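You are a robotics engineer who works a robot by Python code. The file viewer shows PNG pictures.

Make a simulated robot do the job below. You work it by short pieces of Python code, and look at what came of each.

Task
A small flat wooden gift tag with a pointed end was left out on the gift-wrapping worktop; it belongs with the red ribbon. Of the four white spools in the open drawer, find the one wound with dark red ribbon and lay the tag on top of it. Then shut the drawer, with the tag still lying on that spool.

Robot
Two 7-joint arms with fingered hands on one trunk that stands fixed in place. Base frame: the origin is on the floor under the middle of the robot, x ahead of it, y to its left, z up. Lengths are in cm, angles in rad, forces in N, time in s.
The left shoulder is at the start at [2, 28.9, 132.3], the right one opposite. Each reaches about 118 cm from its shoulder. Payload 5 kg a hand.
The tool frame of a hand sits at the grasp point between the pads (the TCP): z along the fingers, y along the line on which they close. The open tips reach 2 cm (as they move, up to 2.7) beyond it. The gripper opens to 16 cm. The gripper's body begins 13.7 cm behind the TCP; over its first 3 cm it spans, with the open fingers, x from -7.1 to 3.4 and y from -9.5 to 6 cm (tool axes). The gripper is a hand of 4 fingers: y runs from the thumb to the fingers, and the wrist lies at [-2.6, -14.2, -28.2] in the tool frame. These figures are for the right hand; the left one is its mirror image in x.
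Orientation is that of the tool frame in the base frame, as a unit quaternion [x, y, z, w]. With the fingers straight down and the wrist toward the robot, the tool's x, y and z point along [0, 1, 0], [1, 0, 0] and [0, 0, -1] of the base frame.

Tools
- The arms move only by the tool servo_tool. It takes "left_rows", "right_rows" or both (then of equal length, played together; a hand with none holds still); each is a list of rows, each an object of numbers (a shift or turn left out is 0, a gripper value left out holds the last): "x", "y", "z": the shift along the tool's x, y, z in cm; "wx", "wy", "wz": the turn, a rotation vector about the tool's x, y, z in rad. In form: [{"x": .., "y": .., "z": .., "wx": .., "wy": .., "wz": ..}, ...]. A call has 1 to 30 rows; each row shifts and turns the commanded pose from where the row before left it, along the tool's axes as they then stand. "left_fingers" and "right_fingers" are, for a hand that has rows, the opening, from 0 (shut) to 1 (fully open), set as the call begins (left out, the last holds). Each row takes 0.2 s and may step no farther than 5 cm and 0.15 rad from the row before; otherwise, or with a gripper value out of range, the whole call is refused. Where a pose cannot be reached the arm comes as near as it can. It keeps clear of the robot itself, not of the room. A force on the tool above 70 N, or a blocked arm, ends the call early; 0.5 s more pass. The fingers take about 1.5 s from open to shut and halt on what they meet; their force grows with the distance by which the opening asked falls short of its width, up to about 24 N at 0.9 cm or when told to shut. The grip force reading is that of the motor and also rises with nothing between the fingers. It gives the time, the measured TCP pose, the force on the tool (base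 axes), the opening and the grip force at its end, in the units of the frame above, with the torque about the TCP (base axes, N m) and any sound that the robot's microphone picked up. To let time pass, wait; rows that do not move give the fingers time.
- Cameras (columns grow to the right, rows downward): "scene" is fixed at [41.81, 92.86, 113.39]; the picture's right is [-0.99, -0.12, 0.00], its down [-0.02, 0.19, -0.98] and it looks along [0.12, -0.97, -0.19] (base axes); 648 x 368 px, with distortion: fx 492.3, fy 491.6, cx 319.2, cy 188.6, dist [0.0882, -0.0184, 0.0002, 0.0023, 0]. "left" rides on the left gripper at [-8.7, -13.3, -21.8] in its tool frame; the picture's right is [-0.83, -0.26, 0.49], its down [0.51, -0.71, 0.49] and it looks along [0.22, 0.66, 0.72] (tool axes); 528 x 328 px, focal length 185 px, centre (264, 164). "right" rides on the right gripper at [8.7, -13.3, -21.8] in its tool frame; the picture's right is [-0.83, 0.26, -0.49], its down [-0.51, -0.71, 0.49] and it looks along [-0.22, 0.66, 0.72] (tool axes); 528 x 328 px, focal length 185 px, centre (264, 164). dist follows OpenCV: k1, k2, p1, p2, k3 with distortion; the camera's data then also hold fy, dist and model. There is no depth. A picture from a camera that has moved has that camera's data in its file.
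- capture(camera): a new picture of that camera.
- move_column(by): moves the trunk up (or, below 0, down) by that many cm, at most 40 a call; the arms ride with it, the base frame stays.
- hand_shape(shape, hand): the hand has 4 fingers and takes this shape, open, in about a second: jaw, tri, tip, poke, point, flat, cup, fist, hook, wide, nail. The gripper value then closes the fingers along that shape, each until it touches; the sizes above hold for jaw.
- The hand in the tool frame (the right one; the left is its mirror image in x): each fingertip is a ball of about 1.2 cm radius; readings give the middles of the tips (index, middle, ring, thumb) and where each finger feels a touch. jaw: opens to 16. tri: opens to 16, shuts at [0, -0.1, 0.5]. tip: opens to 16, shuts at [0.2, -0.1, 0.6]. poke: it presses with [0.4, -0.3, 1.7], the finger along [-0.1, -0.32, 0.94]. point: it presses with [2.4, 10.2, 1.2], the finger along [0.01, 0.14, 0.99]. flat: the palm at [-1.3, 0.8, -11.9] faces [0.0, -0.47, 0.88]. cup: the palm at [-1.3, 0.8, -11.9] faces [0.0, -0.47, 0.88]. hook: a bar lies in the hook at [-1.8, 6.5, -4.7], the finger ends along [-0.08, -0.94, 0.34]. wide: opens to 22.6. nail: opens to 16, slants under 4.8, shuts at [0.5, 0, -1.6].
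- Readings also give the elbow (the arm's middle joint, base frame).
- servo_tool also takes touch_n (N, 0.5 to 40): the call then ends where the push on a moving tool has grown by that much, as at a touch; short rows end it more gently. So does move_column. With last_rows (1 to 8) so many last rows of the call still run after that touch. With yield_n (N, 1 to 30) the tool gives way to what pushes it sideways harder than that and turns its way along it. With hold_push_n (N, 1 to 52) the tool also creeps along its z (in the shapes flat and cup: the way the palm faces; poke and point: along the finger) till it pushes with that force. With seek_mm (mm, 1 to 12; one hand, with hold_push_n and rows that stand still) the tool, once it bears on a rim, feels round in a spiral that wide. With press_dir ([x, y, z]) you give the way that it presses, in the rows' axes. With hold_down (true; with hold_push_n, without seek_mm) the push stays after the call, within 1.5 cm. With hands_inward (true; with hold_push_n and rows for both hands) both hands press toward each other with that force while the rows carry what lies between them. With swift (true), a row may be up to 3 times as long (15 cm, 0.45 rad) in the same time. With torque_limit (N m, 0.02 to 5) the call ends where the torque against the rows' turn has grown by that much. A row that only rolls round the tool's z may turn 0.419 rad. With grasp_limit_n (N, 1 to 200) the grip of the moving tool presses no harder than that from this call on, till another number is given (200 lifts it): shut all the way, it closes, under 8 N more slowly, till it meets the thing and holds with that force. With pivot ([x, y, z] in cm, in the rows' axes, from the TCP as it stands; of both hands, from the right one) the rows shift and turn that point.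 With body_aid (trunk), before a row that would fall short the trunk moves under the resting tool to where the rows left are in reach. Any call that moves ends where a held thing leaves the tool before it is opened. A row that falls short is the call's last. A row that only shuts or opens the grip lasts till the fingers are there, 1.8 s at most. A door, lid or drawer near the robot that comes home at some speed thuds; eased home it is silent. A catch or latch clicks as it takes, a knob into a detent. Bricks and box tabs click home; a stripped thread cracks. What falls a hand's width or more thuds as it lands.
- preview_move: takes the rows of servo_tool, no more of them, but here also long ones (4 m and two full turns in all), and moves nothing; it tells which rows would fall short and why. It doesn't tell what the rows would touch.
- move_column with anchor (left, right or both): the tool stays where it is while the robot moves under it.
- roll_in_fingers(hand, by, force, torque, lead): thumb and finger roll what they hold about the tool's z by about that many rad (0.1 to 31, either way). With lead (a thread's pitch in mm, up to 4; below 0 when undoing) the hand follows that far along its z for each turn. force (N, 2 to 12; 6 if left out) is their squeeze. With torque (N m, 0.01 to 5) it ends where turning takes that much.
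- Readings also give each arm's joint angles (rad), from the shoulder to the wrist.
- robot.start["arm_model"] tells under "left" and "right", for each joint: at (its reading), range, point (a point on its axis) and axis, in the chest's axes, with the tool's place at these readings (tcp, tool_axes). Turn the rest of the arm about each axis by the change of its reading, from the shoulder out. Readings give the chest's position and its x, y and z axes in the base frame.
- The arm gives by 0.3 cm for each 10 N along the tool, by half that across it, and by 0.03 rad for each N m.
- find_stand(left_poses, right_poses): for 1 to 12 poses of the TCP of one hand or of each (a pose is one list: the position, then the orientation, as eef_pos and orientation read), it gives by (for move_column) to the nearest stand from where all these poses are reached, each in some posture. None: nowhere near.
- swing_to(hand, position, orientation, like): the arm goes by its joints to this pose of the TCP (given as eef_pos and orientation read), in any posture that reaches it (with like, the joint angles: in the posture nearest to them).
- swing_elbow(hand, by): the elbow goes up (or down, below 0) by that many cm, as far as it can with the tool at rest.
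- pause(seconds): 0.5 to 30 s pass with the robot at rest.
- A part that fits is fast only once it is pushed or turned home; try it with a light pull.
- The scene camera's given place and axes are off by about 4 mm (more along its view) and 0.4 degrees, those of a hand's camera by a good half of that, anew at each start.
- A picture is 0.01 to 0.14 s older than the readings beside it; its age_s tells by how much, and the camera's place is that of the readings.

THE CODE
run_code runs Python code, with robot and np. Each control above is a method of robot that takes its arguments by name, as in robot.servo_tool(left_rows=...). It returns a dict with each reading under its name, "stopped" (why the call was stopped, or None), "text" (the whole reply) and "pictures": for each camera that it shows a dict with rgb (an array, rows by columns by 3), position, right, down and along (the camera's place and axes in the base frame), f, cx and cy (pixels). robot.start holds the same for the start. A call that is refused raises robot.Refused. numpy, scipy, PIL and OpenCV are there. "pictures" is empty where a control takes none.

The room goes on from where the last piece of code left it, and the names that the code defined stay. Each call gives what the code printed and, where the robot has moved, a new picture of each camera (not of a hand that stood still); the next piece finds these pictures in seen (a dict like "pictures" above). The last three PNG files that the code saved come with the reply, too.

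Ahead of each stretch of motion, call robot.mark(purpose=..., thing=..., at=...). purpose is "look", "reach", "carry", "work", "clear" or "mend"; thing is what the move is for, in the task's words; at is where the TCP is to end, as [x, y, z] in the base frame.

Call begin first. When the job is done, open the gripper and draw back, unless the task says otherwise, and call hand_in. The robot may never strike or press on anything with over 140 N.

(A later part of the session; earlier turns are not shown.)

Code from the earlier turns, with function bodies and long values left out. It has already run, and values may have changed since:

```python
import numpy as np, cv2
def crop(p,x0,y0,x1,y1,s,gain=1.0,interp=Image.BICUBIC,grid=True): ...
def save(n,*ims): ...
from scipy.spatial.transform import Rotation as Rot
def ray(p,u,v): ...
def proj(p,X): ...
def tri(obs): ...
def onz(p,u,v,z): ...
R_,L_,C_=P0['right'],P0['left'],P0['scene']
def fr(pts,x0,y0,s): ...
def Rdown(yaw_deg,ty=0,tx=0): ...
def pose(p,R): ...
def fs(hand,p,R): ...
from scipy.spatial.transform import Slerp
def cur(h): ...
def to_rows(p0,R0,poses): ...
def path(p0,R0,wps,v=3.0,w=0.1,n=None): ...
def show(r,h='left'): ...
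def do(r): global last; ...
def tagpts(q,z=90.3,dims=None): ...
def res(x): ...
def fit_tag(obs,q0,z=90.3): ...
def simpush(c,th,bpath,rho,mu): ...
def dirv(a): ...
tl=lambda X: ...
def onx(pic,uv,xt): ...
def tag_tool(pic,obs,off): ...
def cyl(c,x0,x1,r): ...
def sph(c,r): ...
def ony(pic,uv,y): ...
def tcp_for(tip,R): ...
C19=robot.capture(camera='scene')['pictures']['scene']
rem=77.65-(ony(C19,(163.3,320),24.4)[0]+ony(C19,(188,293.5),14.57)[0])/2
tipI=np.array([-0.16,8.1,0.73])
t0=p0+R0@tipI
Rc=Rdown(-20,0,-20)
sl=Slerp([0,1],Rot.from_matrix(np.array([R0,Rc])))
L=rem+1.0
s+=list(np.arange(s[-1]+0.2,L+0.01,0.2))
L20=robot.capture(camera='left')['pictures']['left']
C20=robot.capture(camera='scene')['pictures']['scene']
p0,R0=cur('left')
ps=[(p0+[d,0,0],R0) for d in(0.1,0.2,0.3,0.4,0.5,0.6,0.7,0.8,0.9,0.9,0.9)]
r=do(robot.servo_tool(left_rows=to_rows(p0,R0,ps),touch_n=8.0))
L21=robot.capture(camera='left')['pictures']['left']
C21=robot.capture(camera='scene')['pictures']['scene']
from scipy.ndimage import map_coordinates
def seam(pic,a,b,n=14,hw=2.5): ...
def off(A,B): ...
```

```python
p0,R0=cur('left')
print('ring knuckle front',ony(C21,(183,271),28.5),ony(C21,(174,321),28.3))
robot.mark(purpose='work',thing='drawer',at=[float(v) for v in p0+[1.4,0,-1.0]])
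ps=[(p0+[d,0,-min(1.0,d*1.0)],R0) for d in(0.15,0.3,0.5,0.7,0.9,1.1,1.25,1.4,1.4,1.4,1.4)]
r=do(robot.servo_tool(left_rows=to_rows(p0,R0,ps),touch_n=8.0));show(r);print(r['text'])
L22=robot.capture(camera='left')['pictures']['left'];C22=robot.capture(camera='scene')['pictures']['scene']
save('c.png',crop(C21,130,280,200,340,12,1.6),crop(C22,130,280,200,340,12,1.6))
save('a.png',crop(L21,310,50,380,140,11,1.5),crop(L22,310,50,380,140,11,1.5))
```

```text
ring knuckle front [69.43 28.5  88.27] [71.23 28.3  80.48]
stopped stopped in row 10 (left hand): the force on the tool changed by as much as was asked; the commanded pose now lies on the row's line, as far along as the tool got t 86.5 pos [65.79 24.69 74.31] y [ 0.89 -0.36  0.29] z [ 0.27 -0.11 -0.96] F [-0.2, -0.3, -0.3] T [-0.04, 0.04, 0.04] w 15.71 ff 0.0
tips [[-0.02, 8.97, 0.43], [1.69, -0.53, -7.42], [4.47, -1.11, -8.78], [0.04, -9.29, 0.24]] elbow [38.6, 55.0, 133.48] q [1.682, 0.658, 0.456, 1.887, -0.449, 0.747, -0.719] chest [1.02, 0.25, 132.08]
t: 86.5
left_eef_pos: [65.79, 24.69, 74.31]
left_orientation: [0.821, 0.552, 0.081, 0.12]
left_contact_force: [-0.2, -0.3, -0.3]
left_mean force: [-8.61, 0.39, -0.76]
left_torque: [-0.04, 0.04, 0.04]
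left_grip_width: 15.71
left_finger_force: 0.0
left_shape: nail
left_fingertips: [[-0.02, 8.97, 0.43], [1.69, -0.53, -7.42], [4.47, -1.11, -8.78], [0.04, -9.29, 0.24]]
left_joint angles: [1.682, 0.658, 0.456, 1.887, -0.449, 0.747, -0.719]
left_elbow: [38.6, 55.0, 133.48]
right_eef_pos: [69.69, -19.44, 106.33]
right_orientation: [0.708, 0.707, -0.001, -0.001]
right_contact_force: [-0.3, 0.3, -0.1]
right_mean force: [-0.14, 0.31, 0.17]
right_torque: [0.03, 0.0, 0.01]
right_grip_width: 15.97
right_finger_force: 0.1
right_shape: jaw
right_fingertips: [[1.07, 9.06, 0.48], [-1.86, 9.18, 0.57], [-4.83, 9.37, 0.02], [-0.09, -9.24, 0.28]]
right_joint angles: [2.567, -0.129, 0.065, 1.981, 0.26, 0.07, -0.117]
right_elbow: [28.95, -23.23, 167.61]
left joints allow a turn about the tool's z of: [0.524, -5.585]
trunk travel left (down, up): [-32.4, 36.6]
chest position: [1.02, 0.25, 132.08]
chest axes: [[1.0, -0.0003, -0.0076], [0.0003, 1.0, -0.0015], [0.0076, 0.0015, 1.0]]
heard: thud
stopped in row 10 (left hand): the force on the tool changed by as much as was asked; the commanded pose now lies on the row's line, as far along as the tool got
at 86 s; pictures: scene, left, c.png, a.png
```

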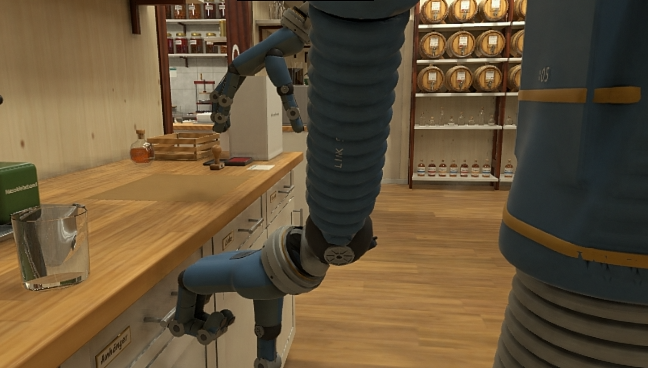

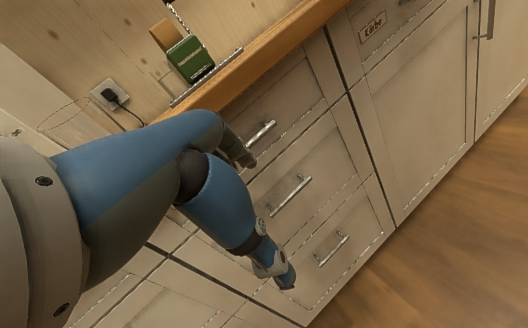

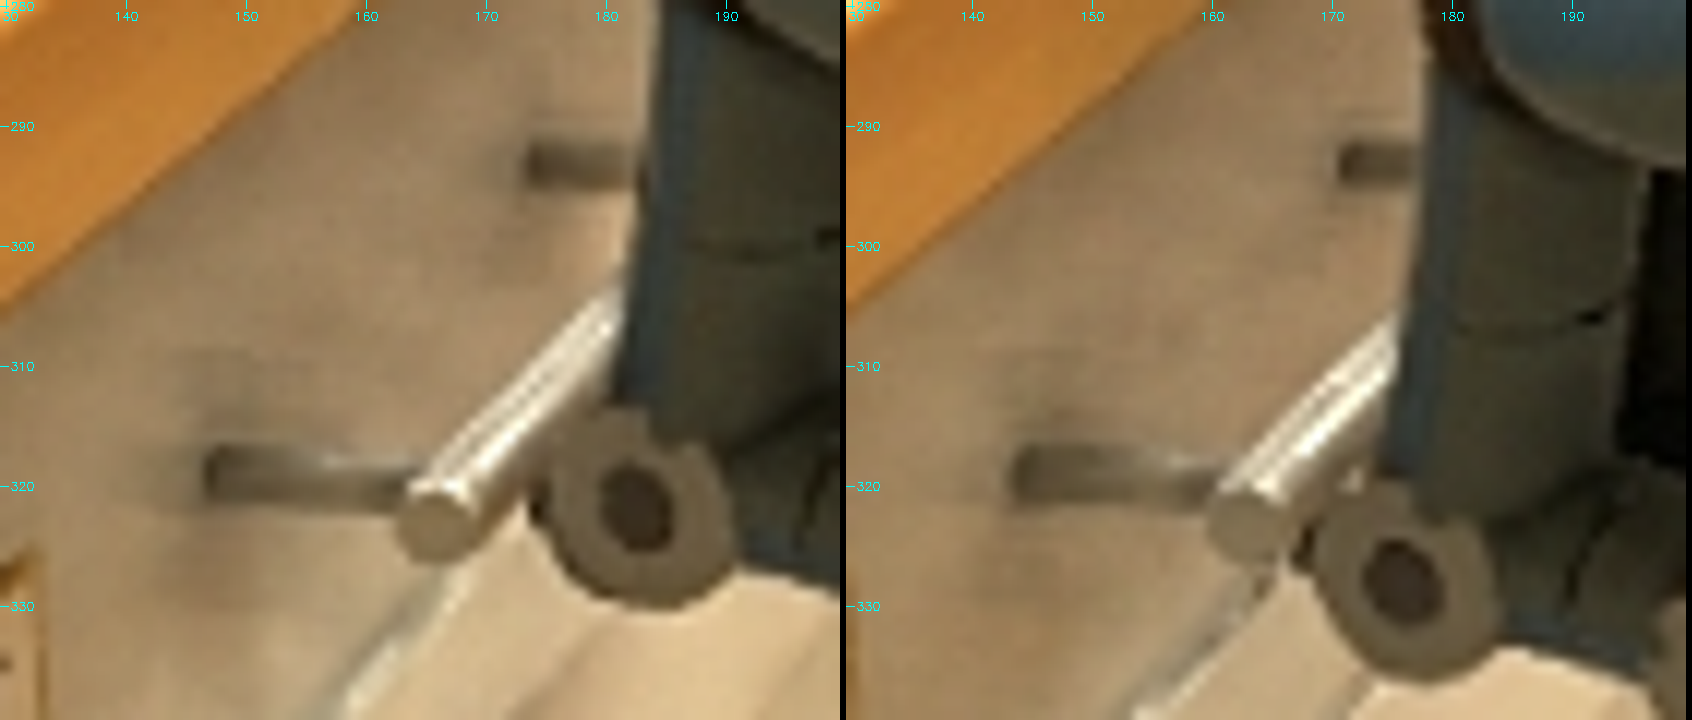

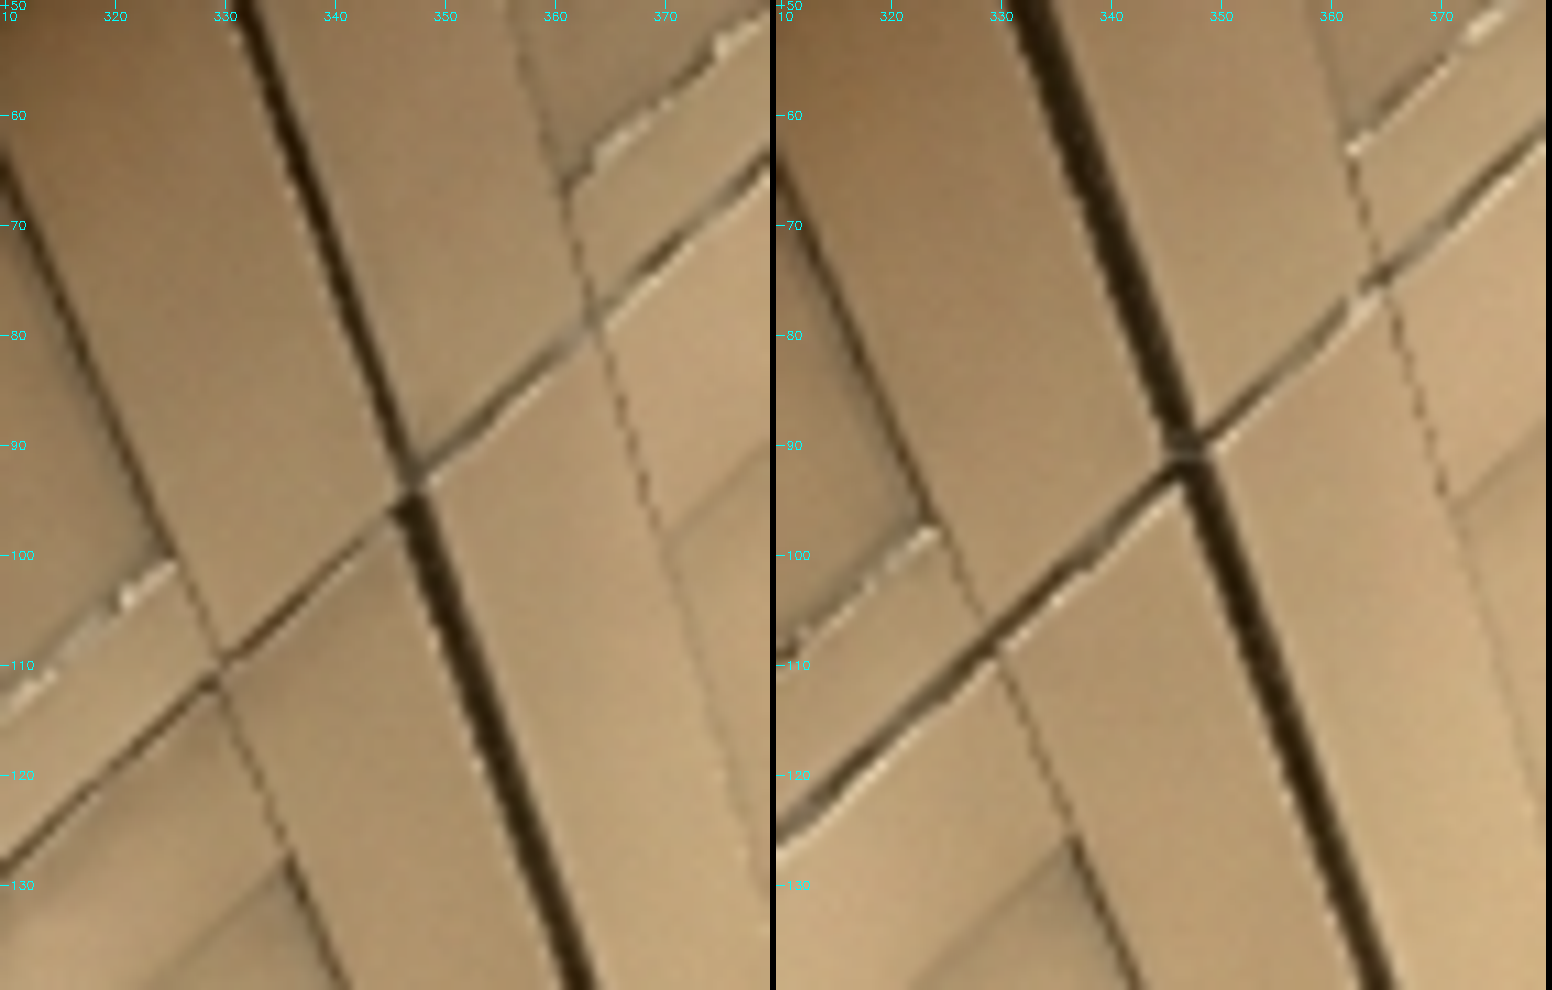

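```python
p0,R0=cur('left')
end=np.array([50.0,29.0,82.0])
robot.mark(purpose='clear',thing='drawer',at=[float(v) for v in end])
wps=[(p0+[-5,0.6,0.6],R0),(end,Rdown(-24,0,-13))]
rows=to_rows(p0,R0,path(p0,R0,wps,v=2.6))
t=robot.preview_move(left_rows=rows)['text'];print(t)
assert t.startswith('every row')
r=do(robot.servo_tool(left_rows=rows));show(r);print('heard' in r['text'])
C23=robot.capture(camera='scene')['pictures']['scene'];R23=robot.capture(camera='right')['pictures']['right']
save('c.png',crop(C22,130,280,200,340,12,1.6),crop(C23,130,280,200,340,12,1.6))
save('a.png',np.vstack([crop(C_,0,120,320,300,4),crop(C23,0,120,320,300,4)]))
save('b.png',crop(R23,0,0,528,328,3))
```

```text
every row is in reach
left fingertips at the last pose, as now bent (base frame): [[58.0, 25.4, 83.6], [48.5, 31.3, 89.0], [48.8, 34.3, 90.2], [41.6, 32.6, 79.5]]
stopped None t 89.1 pos [49.89 28.9  81.68] y [ 0.89 -0.39  0.23] z [ 0.21 -0.09 -0.97] F [-0.5, 0.2, -0.8] T [-0.01, 0.0, 0.01] w 15.41 ff 0.2
tips [[0.02, 8.78, 0.53], [1.69, -0.53, -7.42], [4.47, -1.11, -8.78], [0.04, -9.29, 0.24]] elbow [30.38, 62.99, 140.49] q [1.976, 0.873, 0.182, 2.323, -0.478, 0.834, -0.88] chest [0.76, 0.25, 132.0]
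False
at 89 s; pictures: scene, left, c.png, a.png, b.png
```

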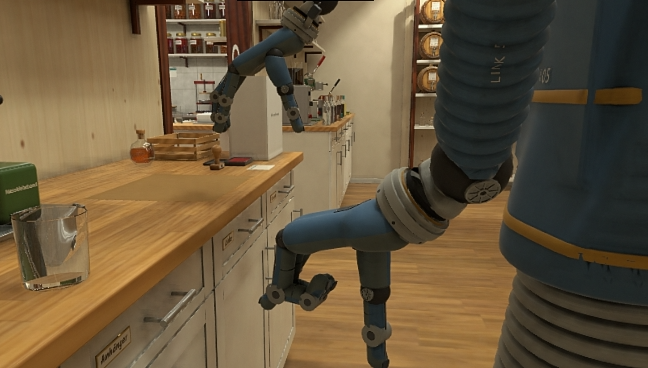

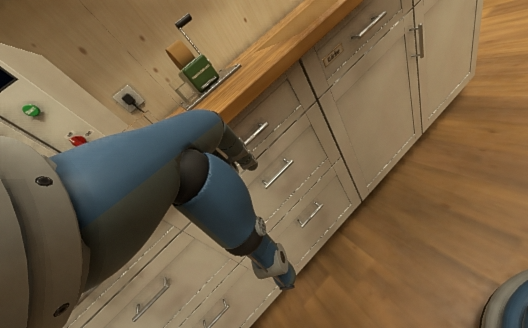

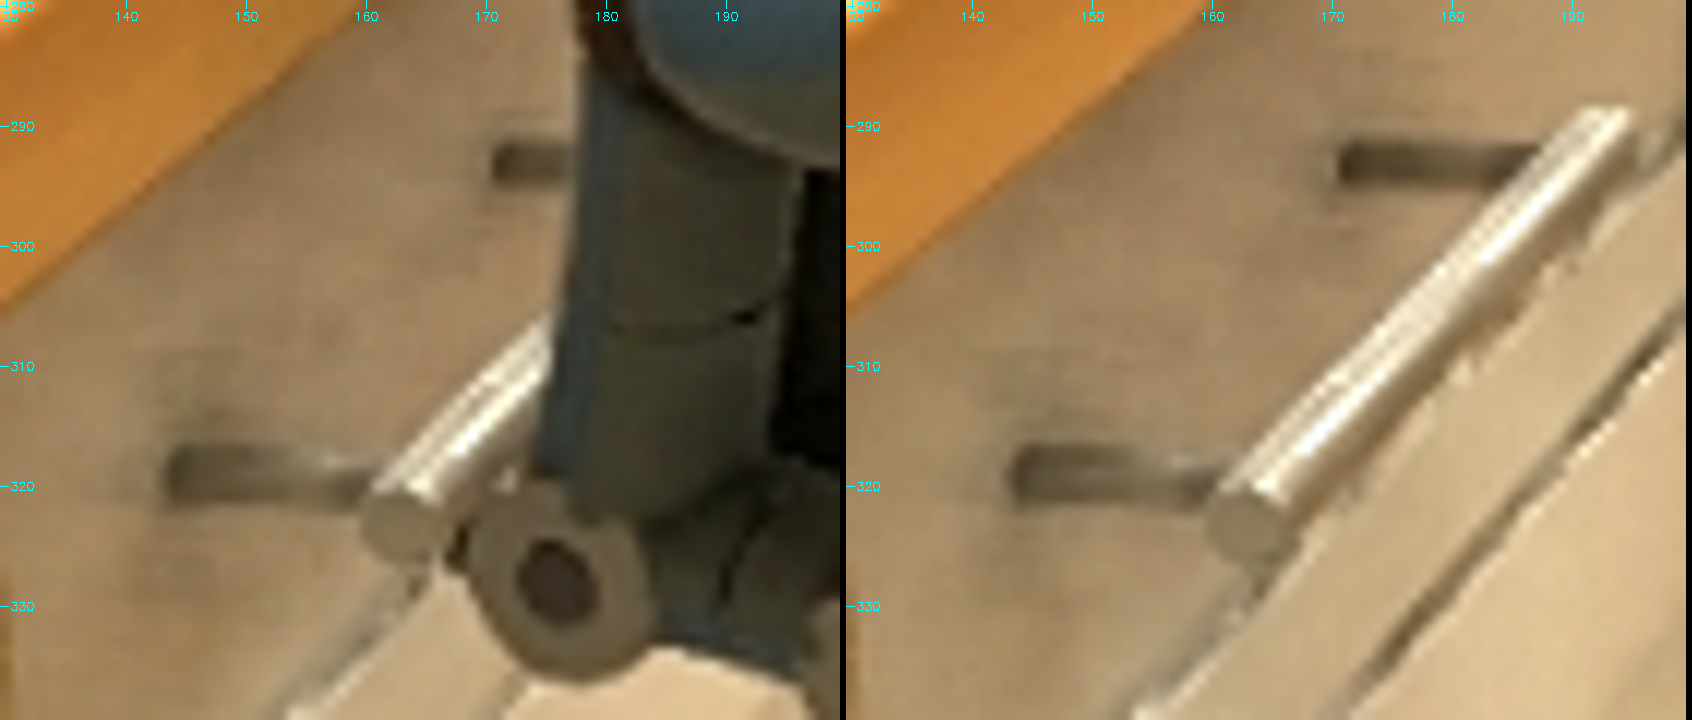

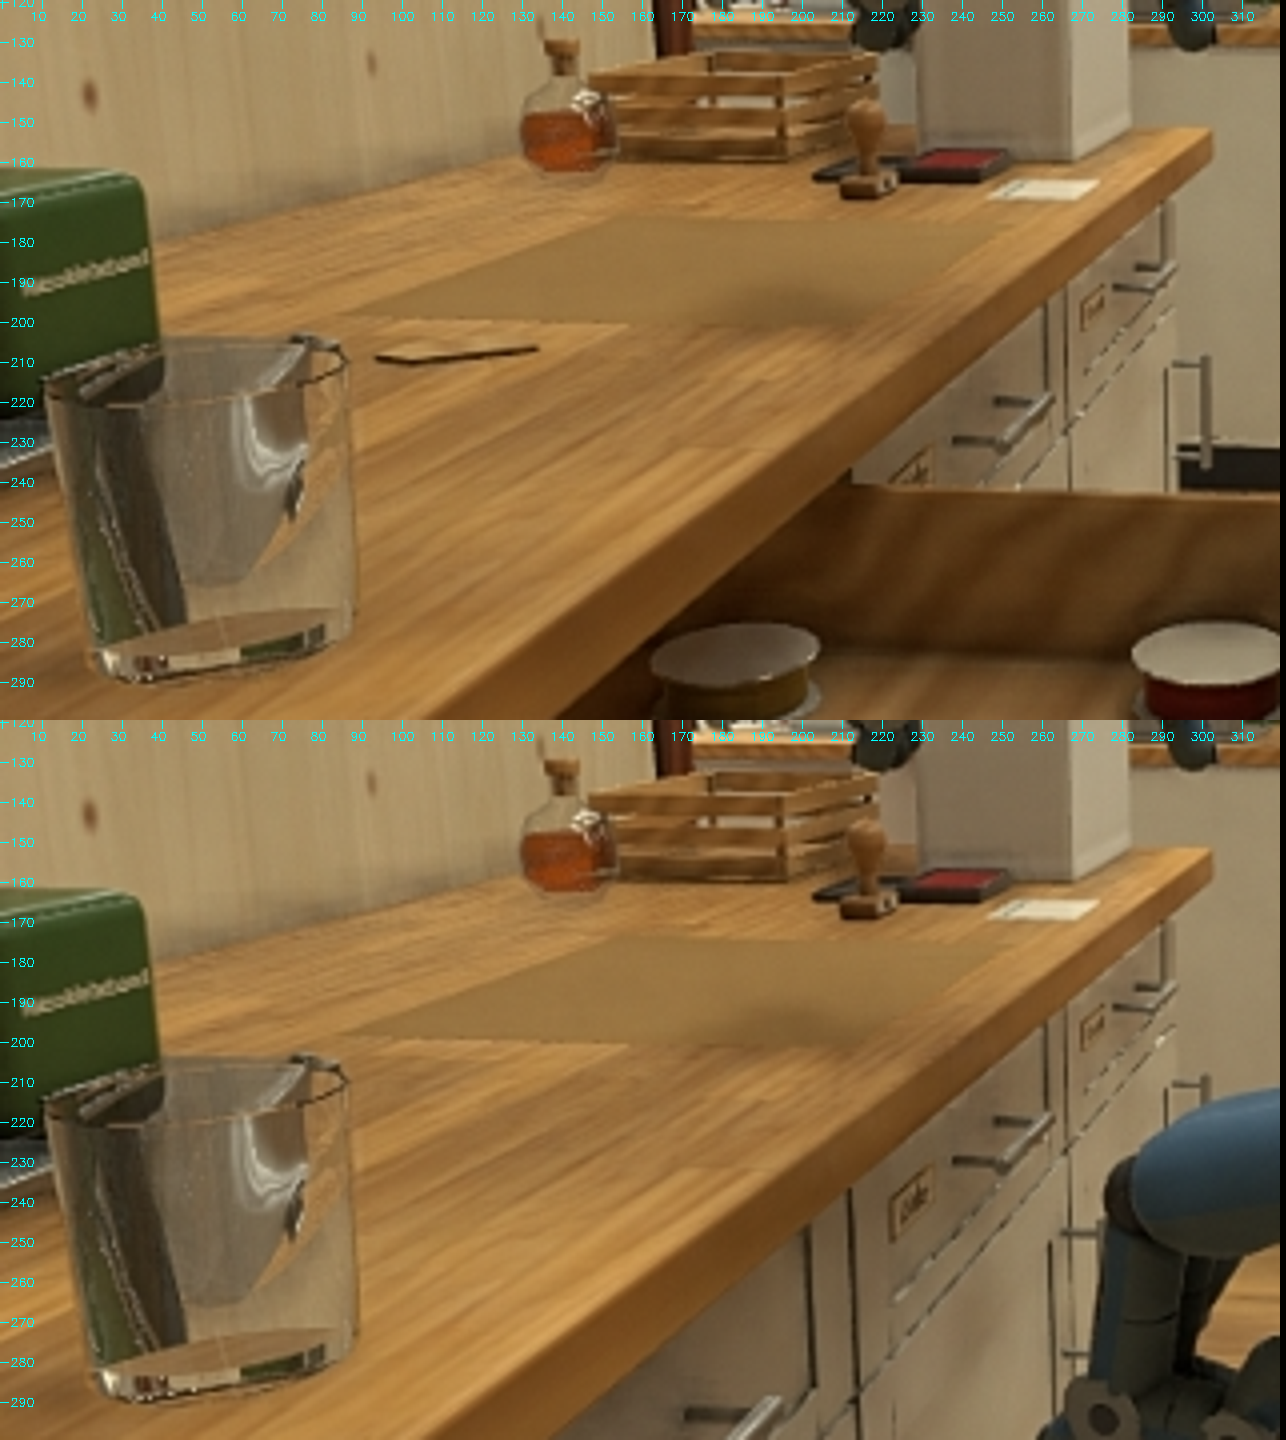

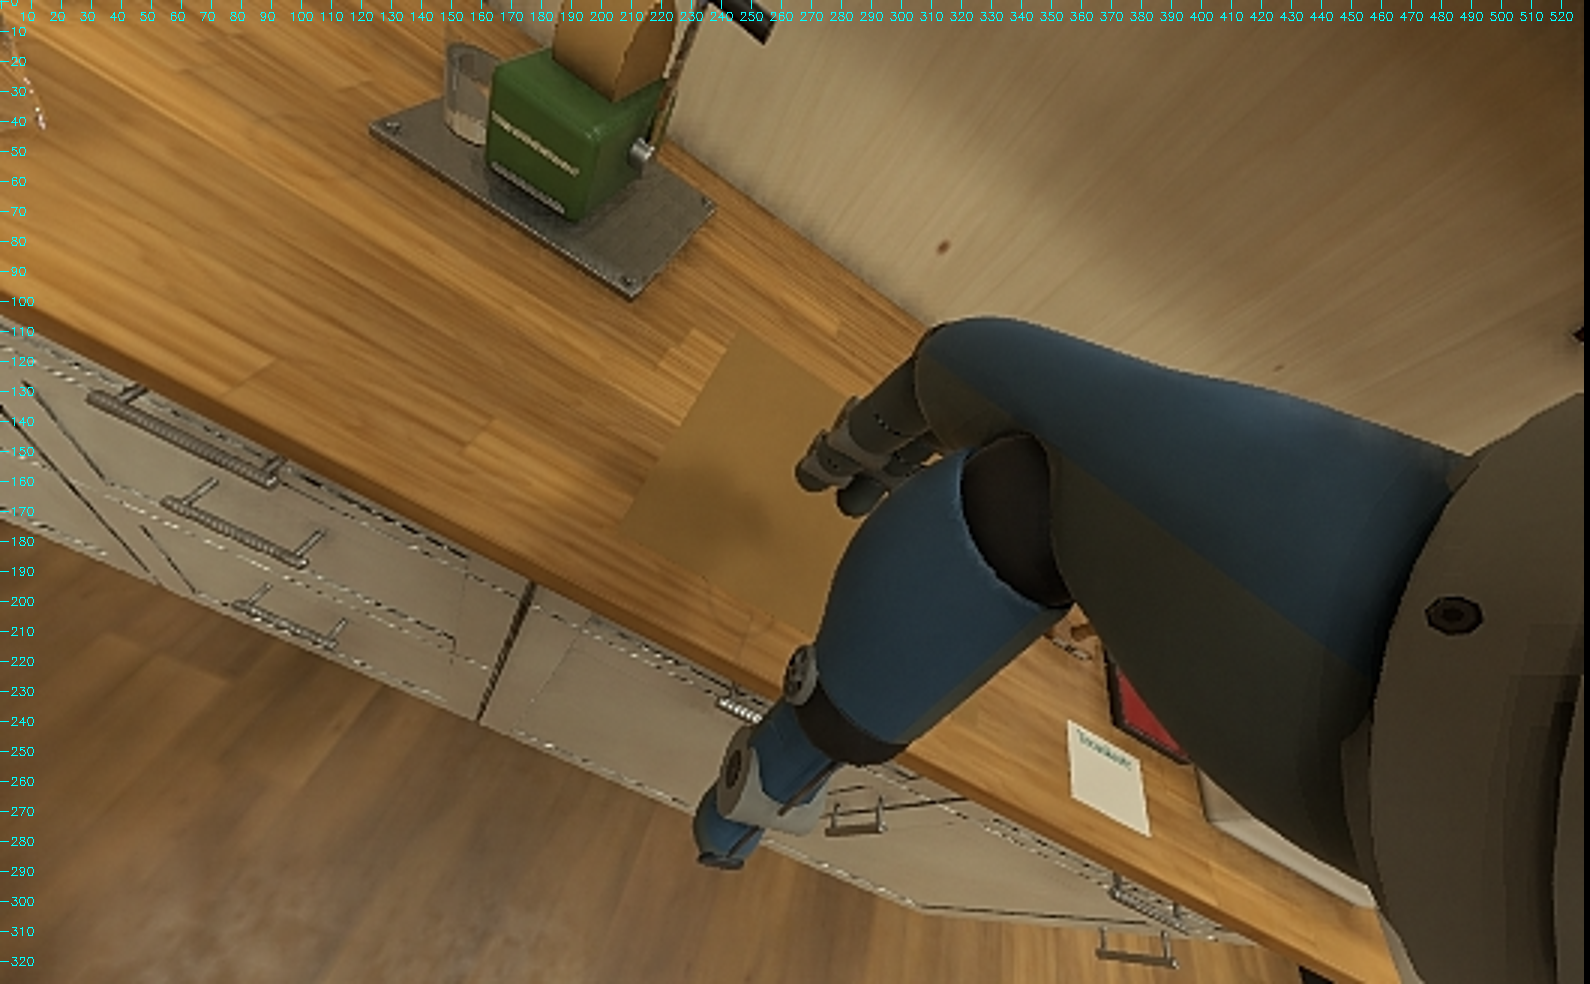

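Request:
hand_in()

```text
Handed in.
```

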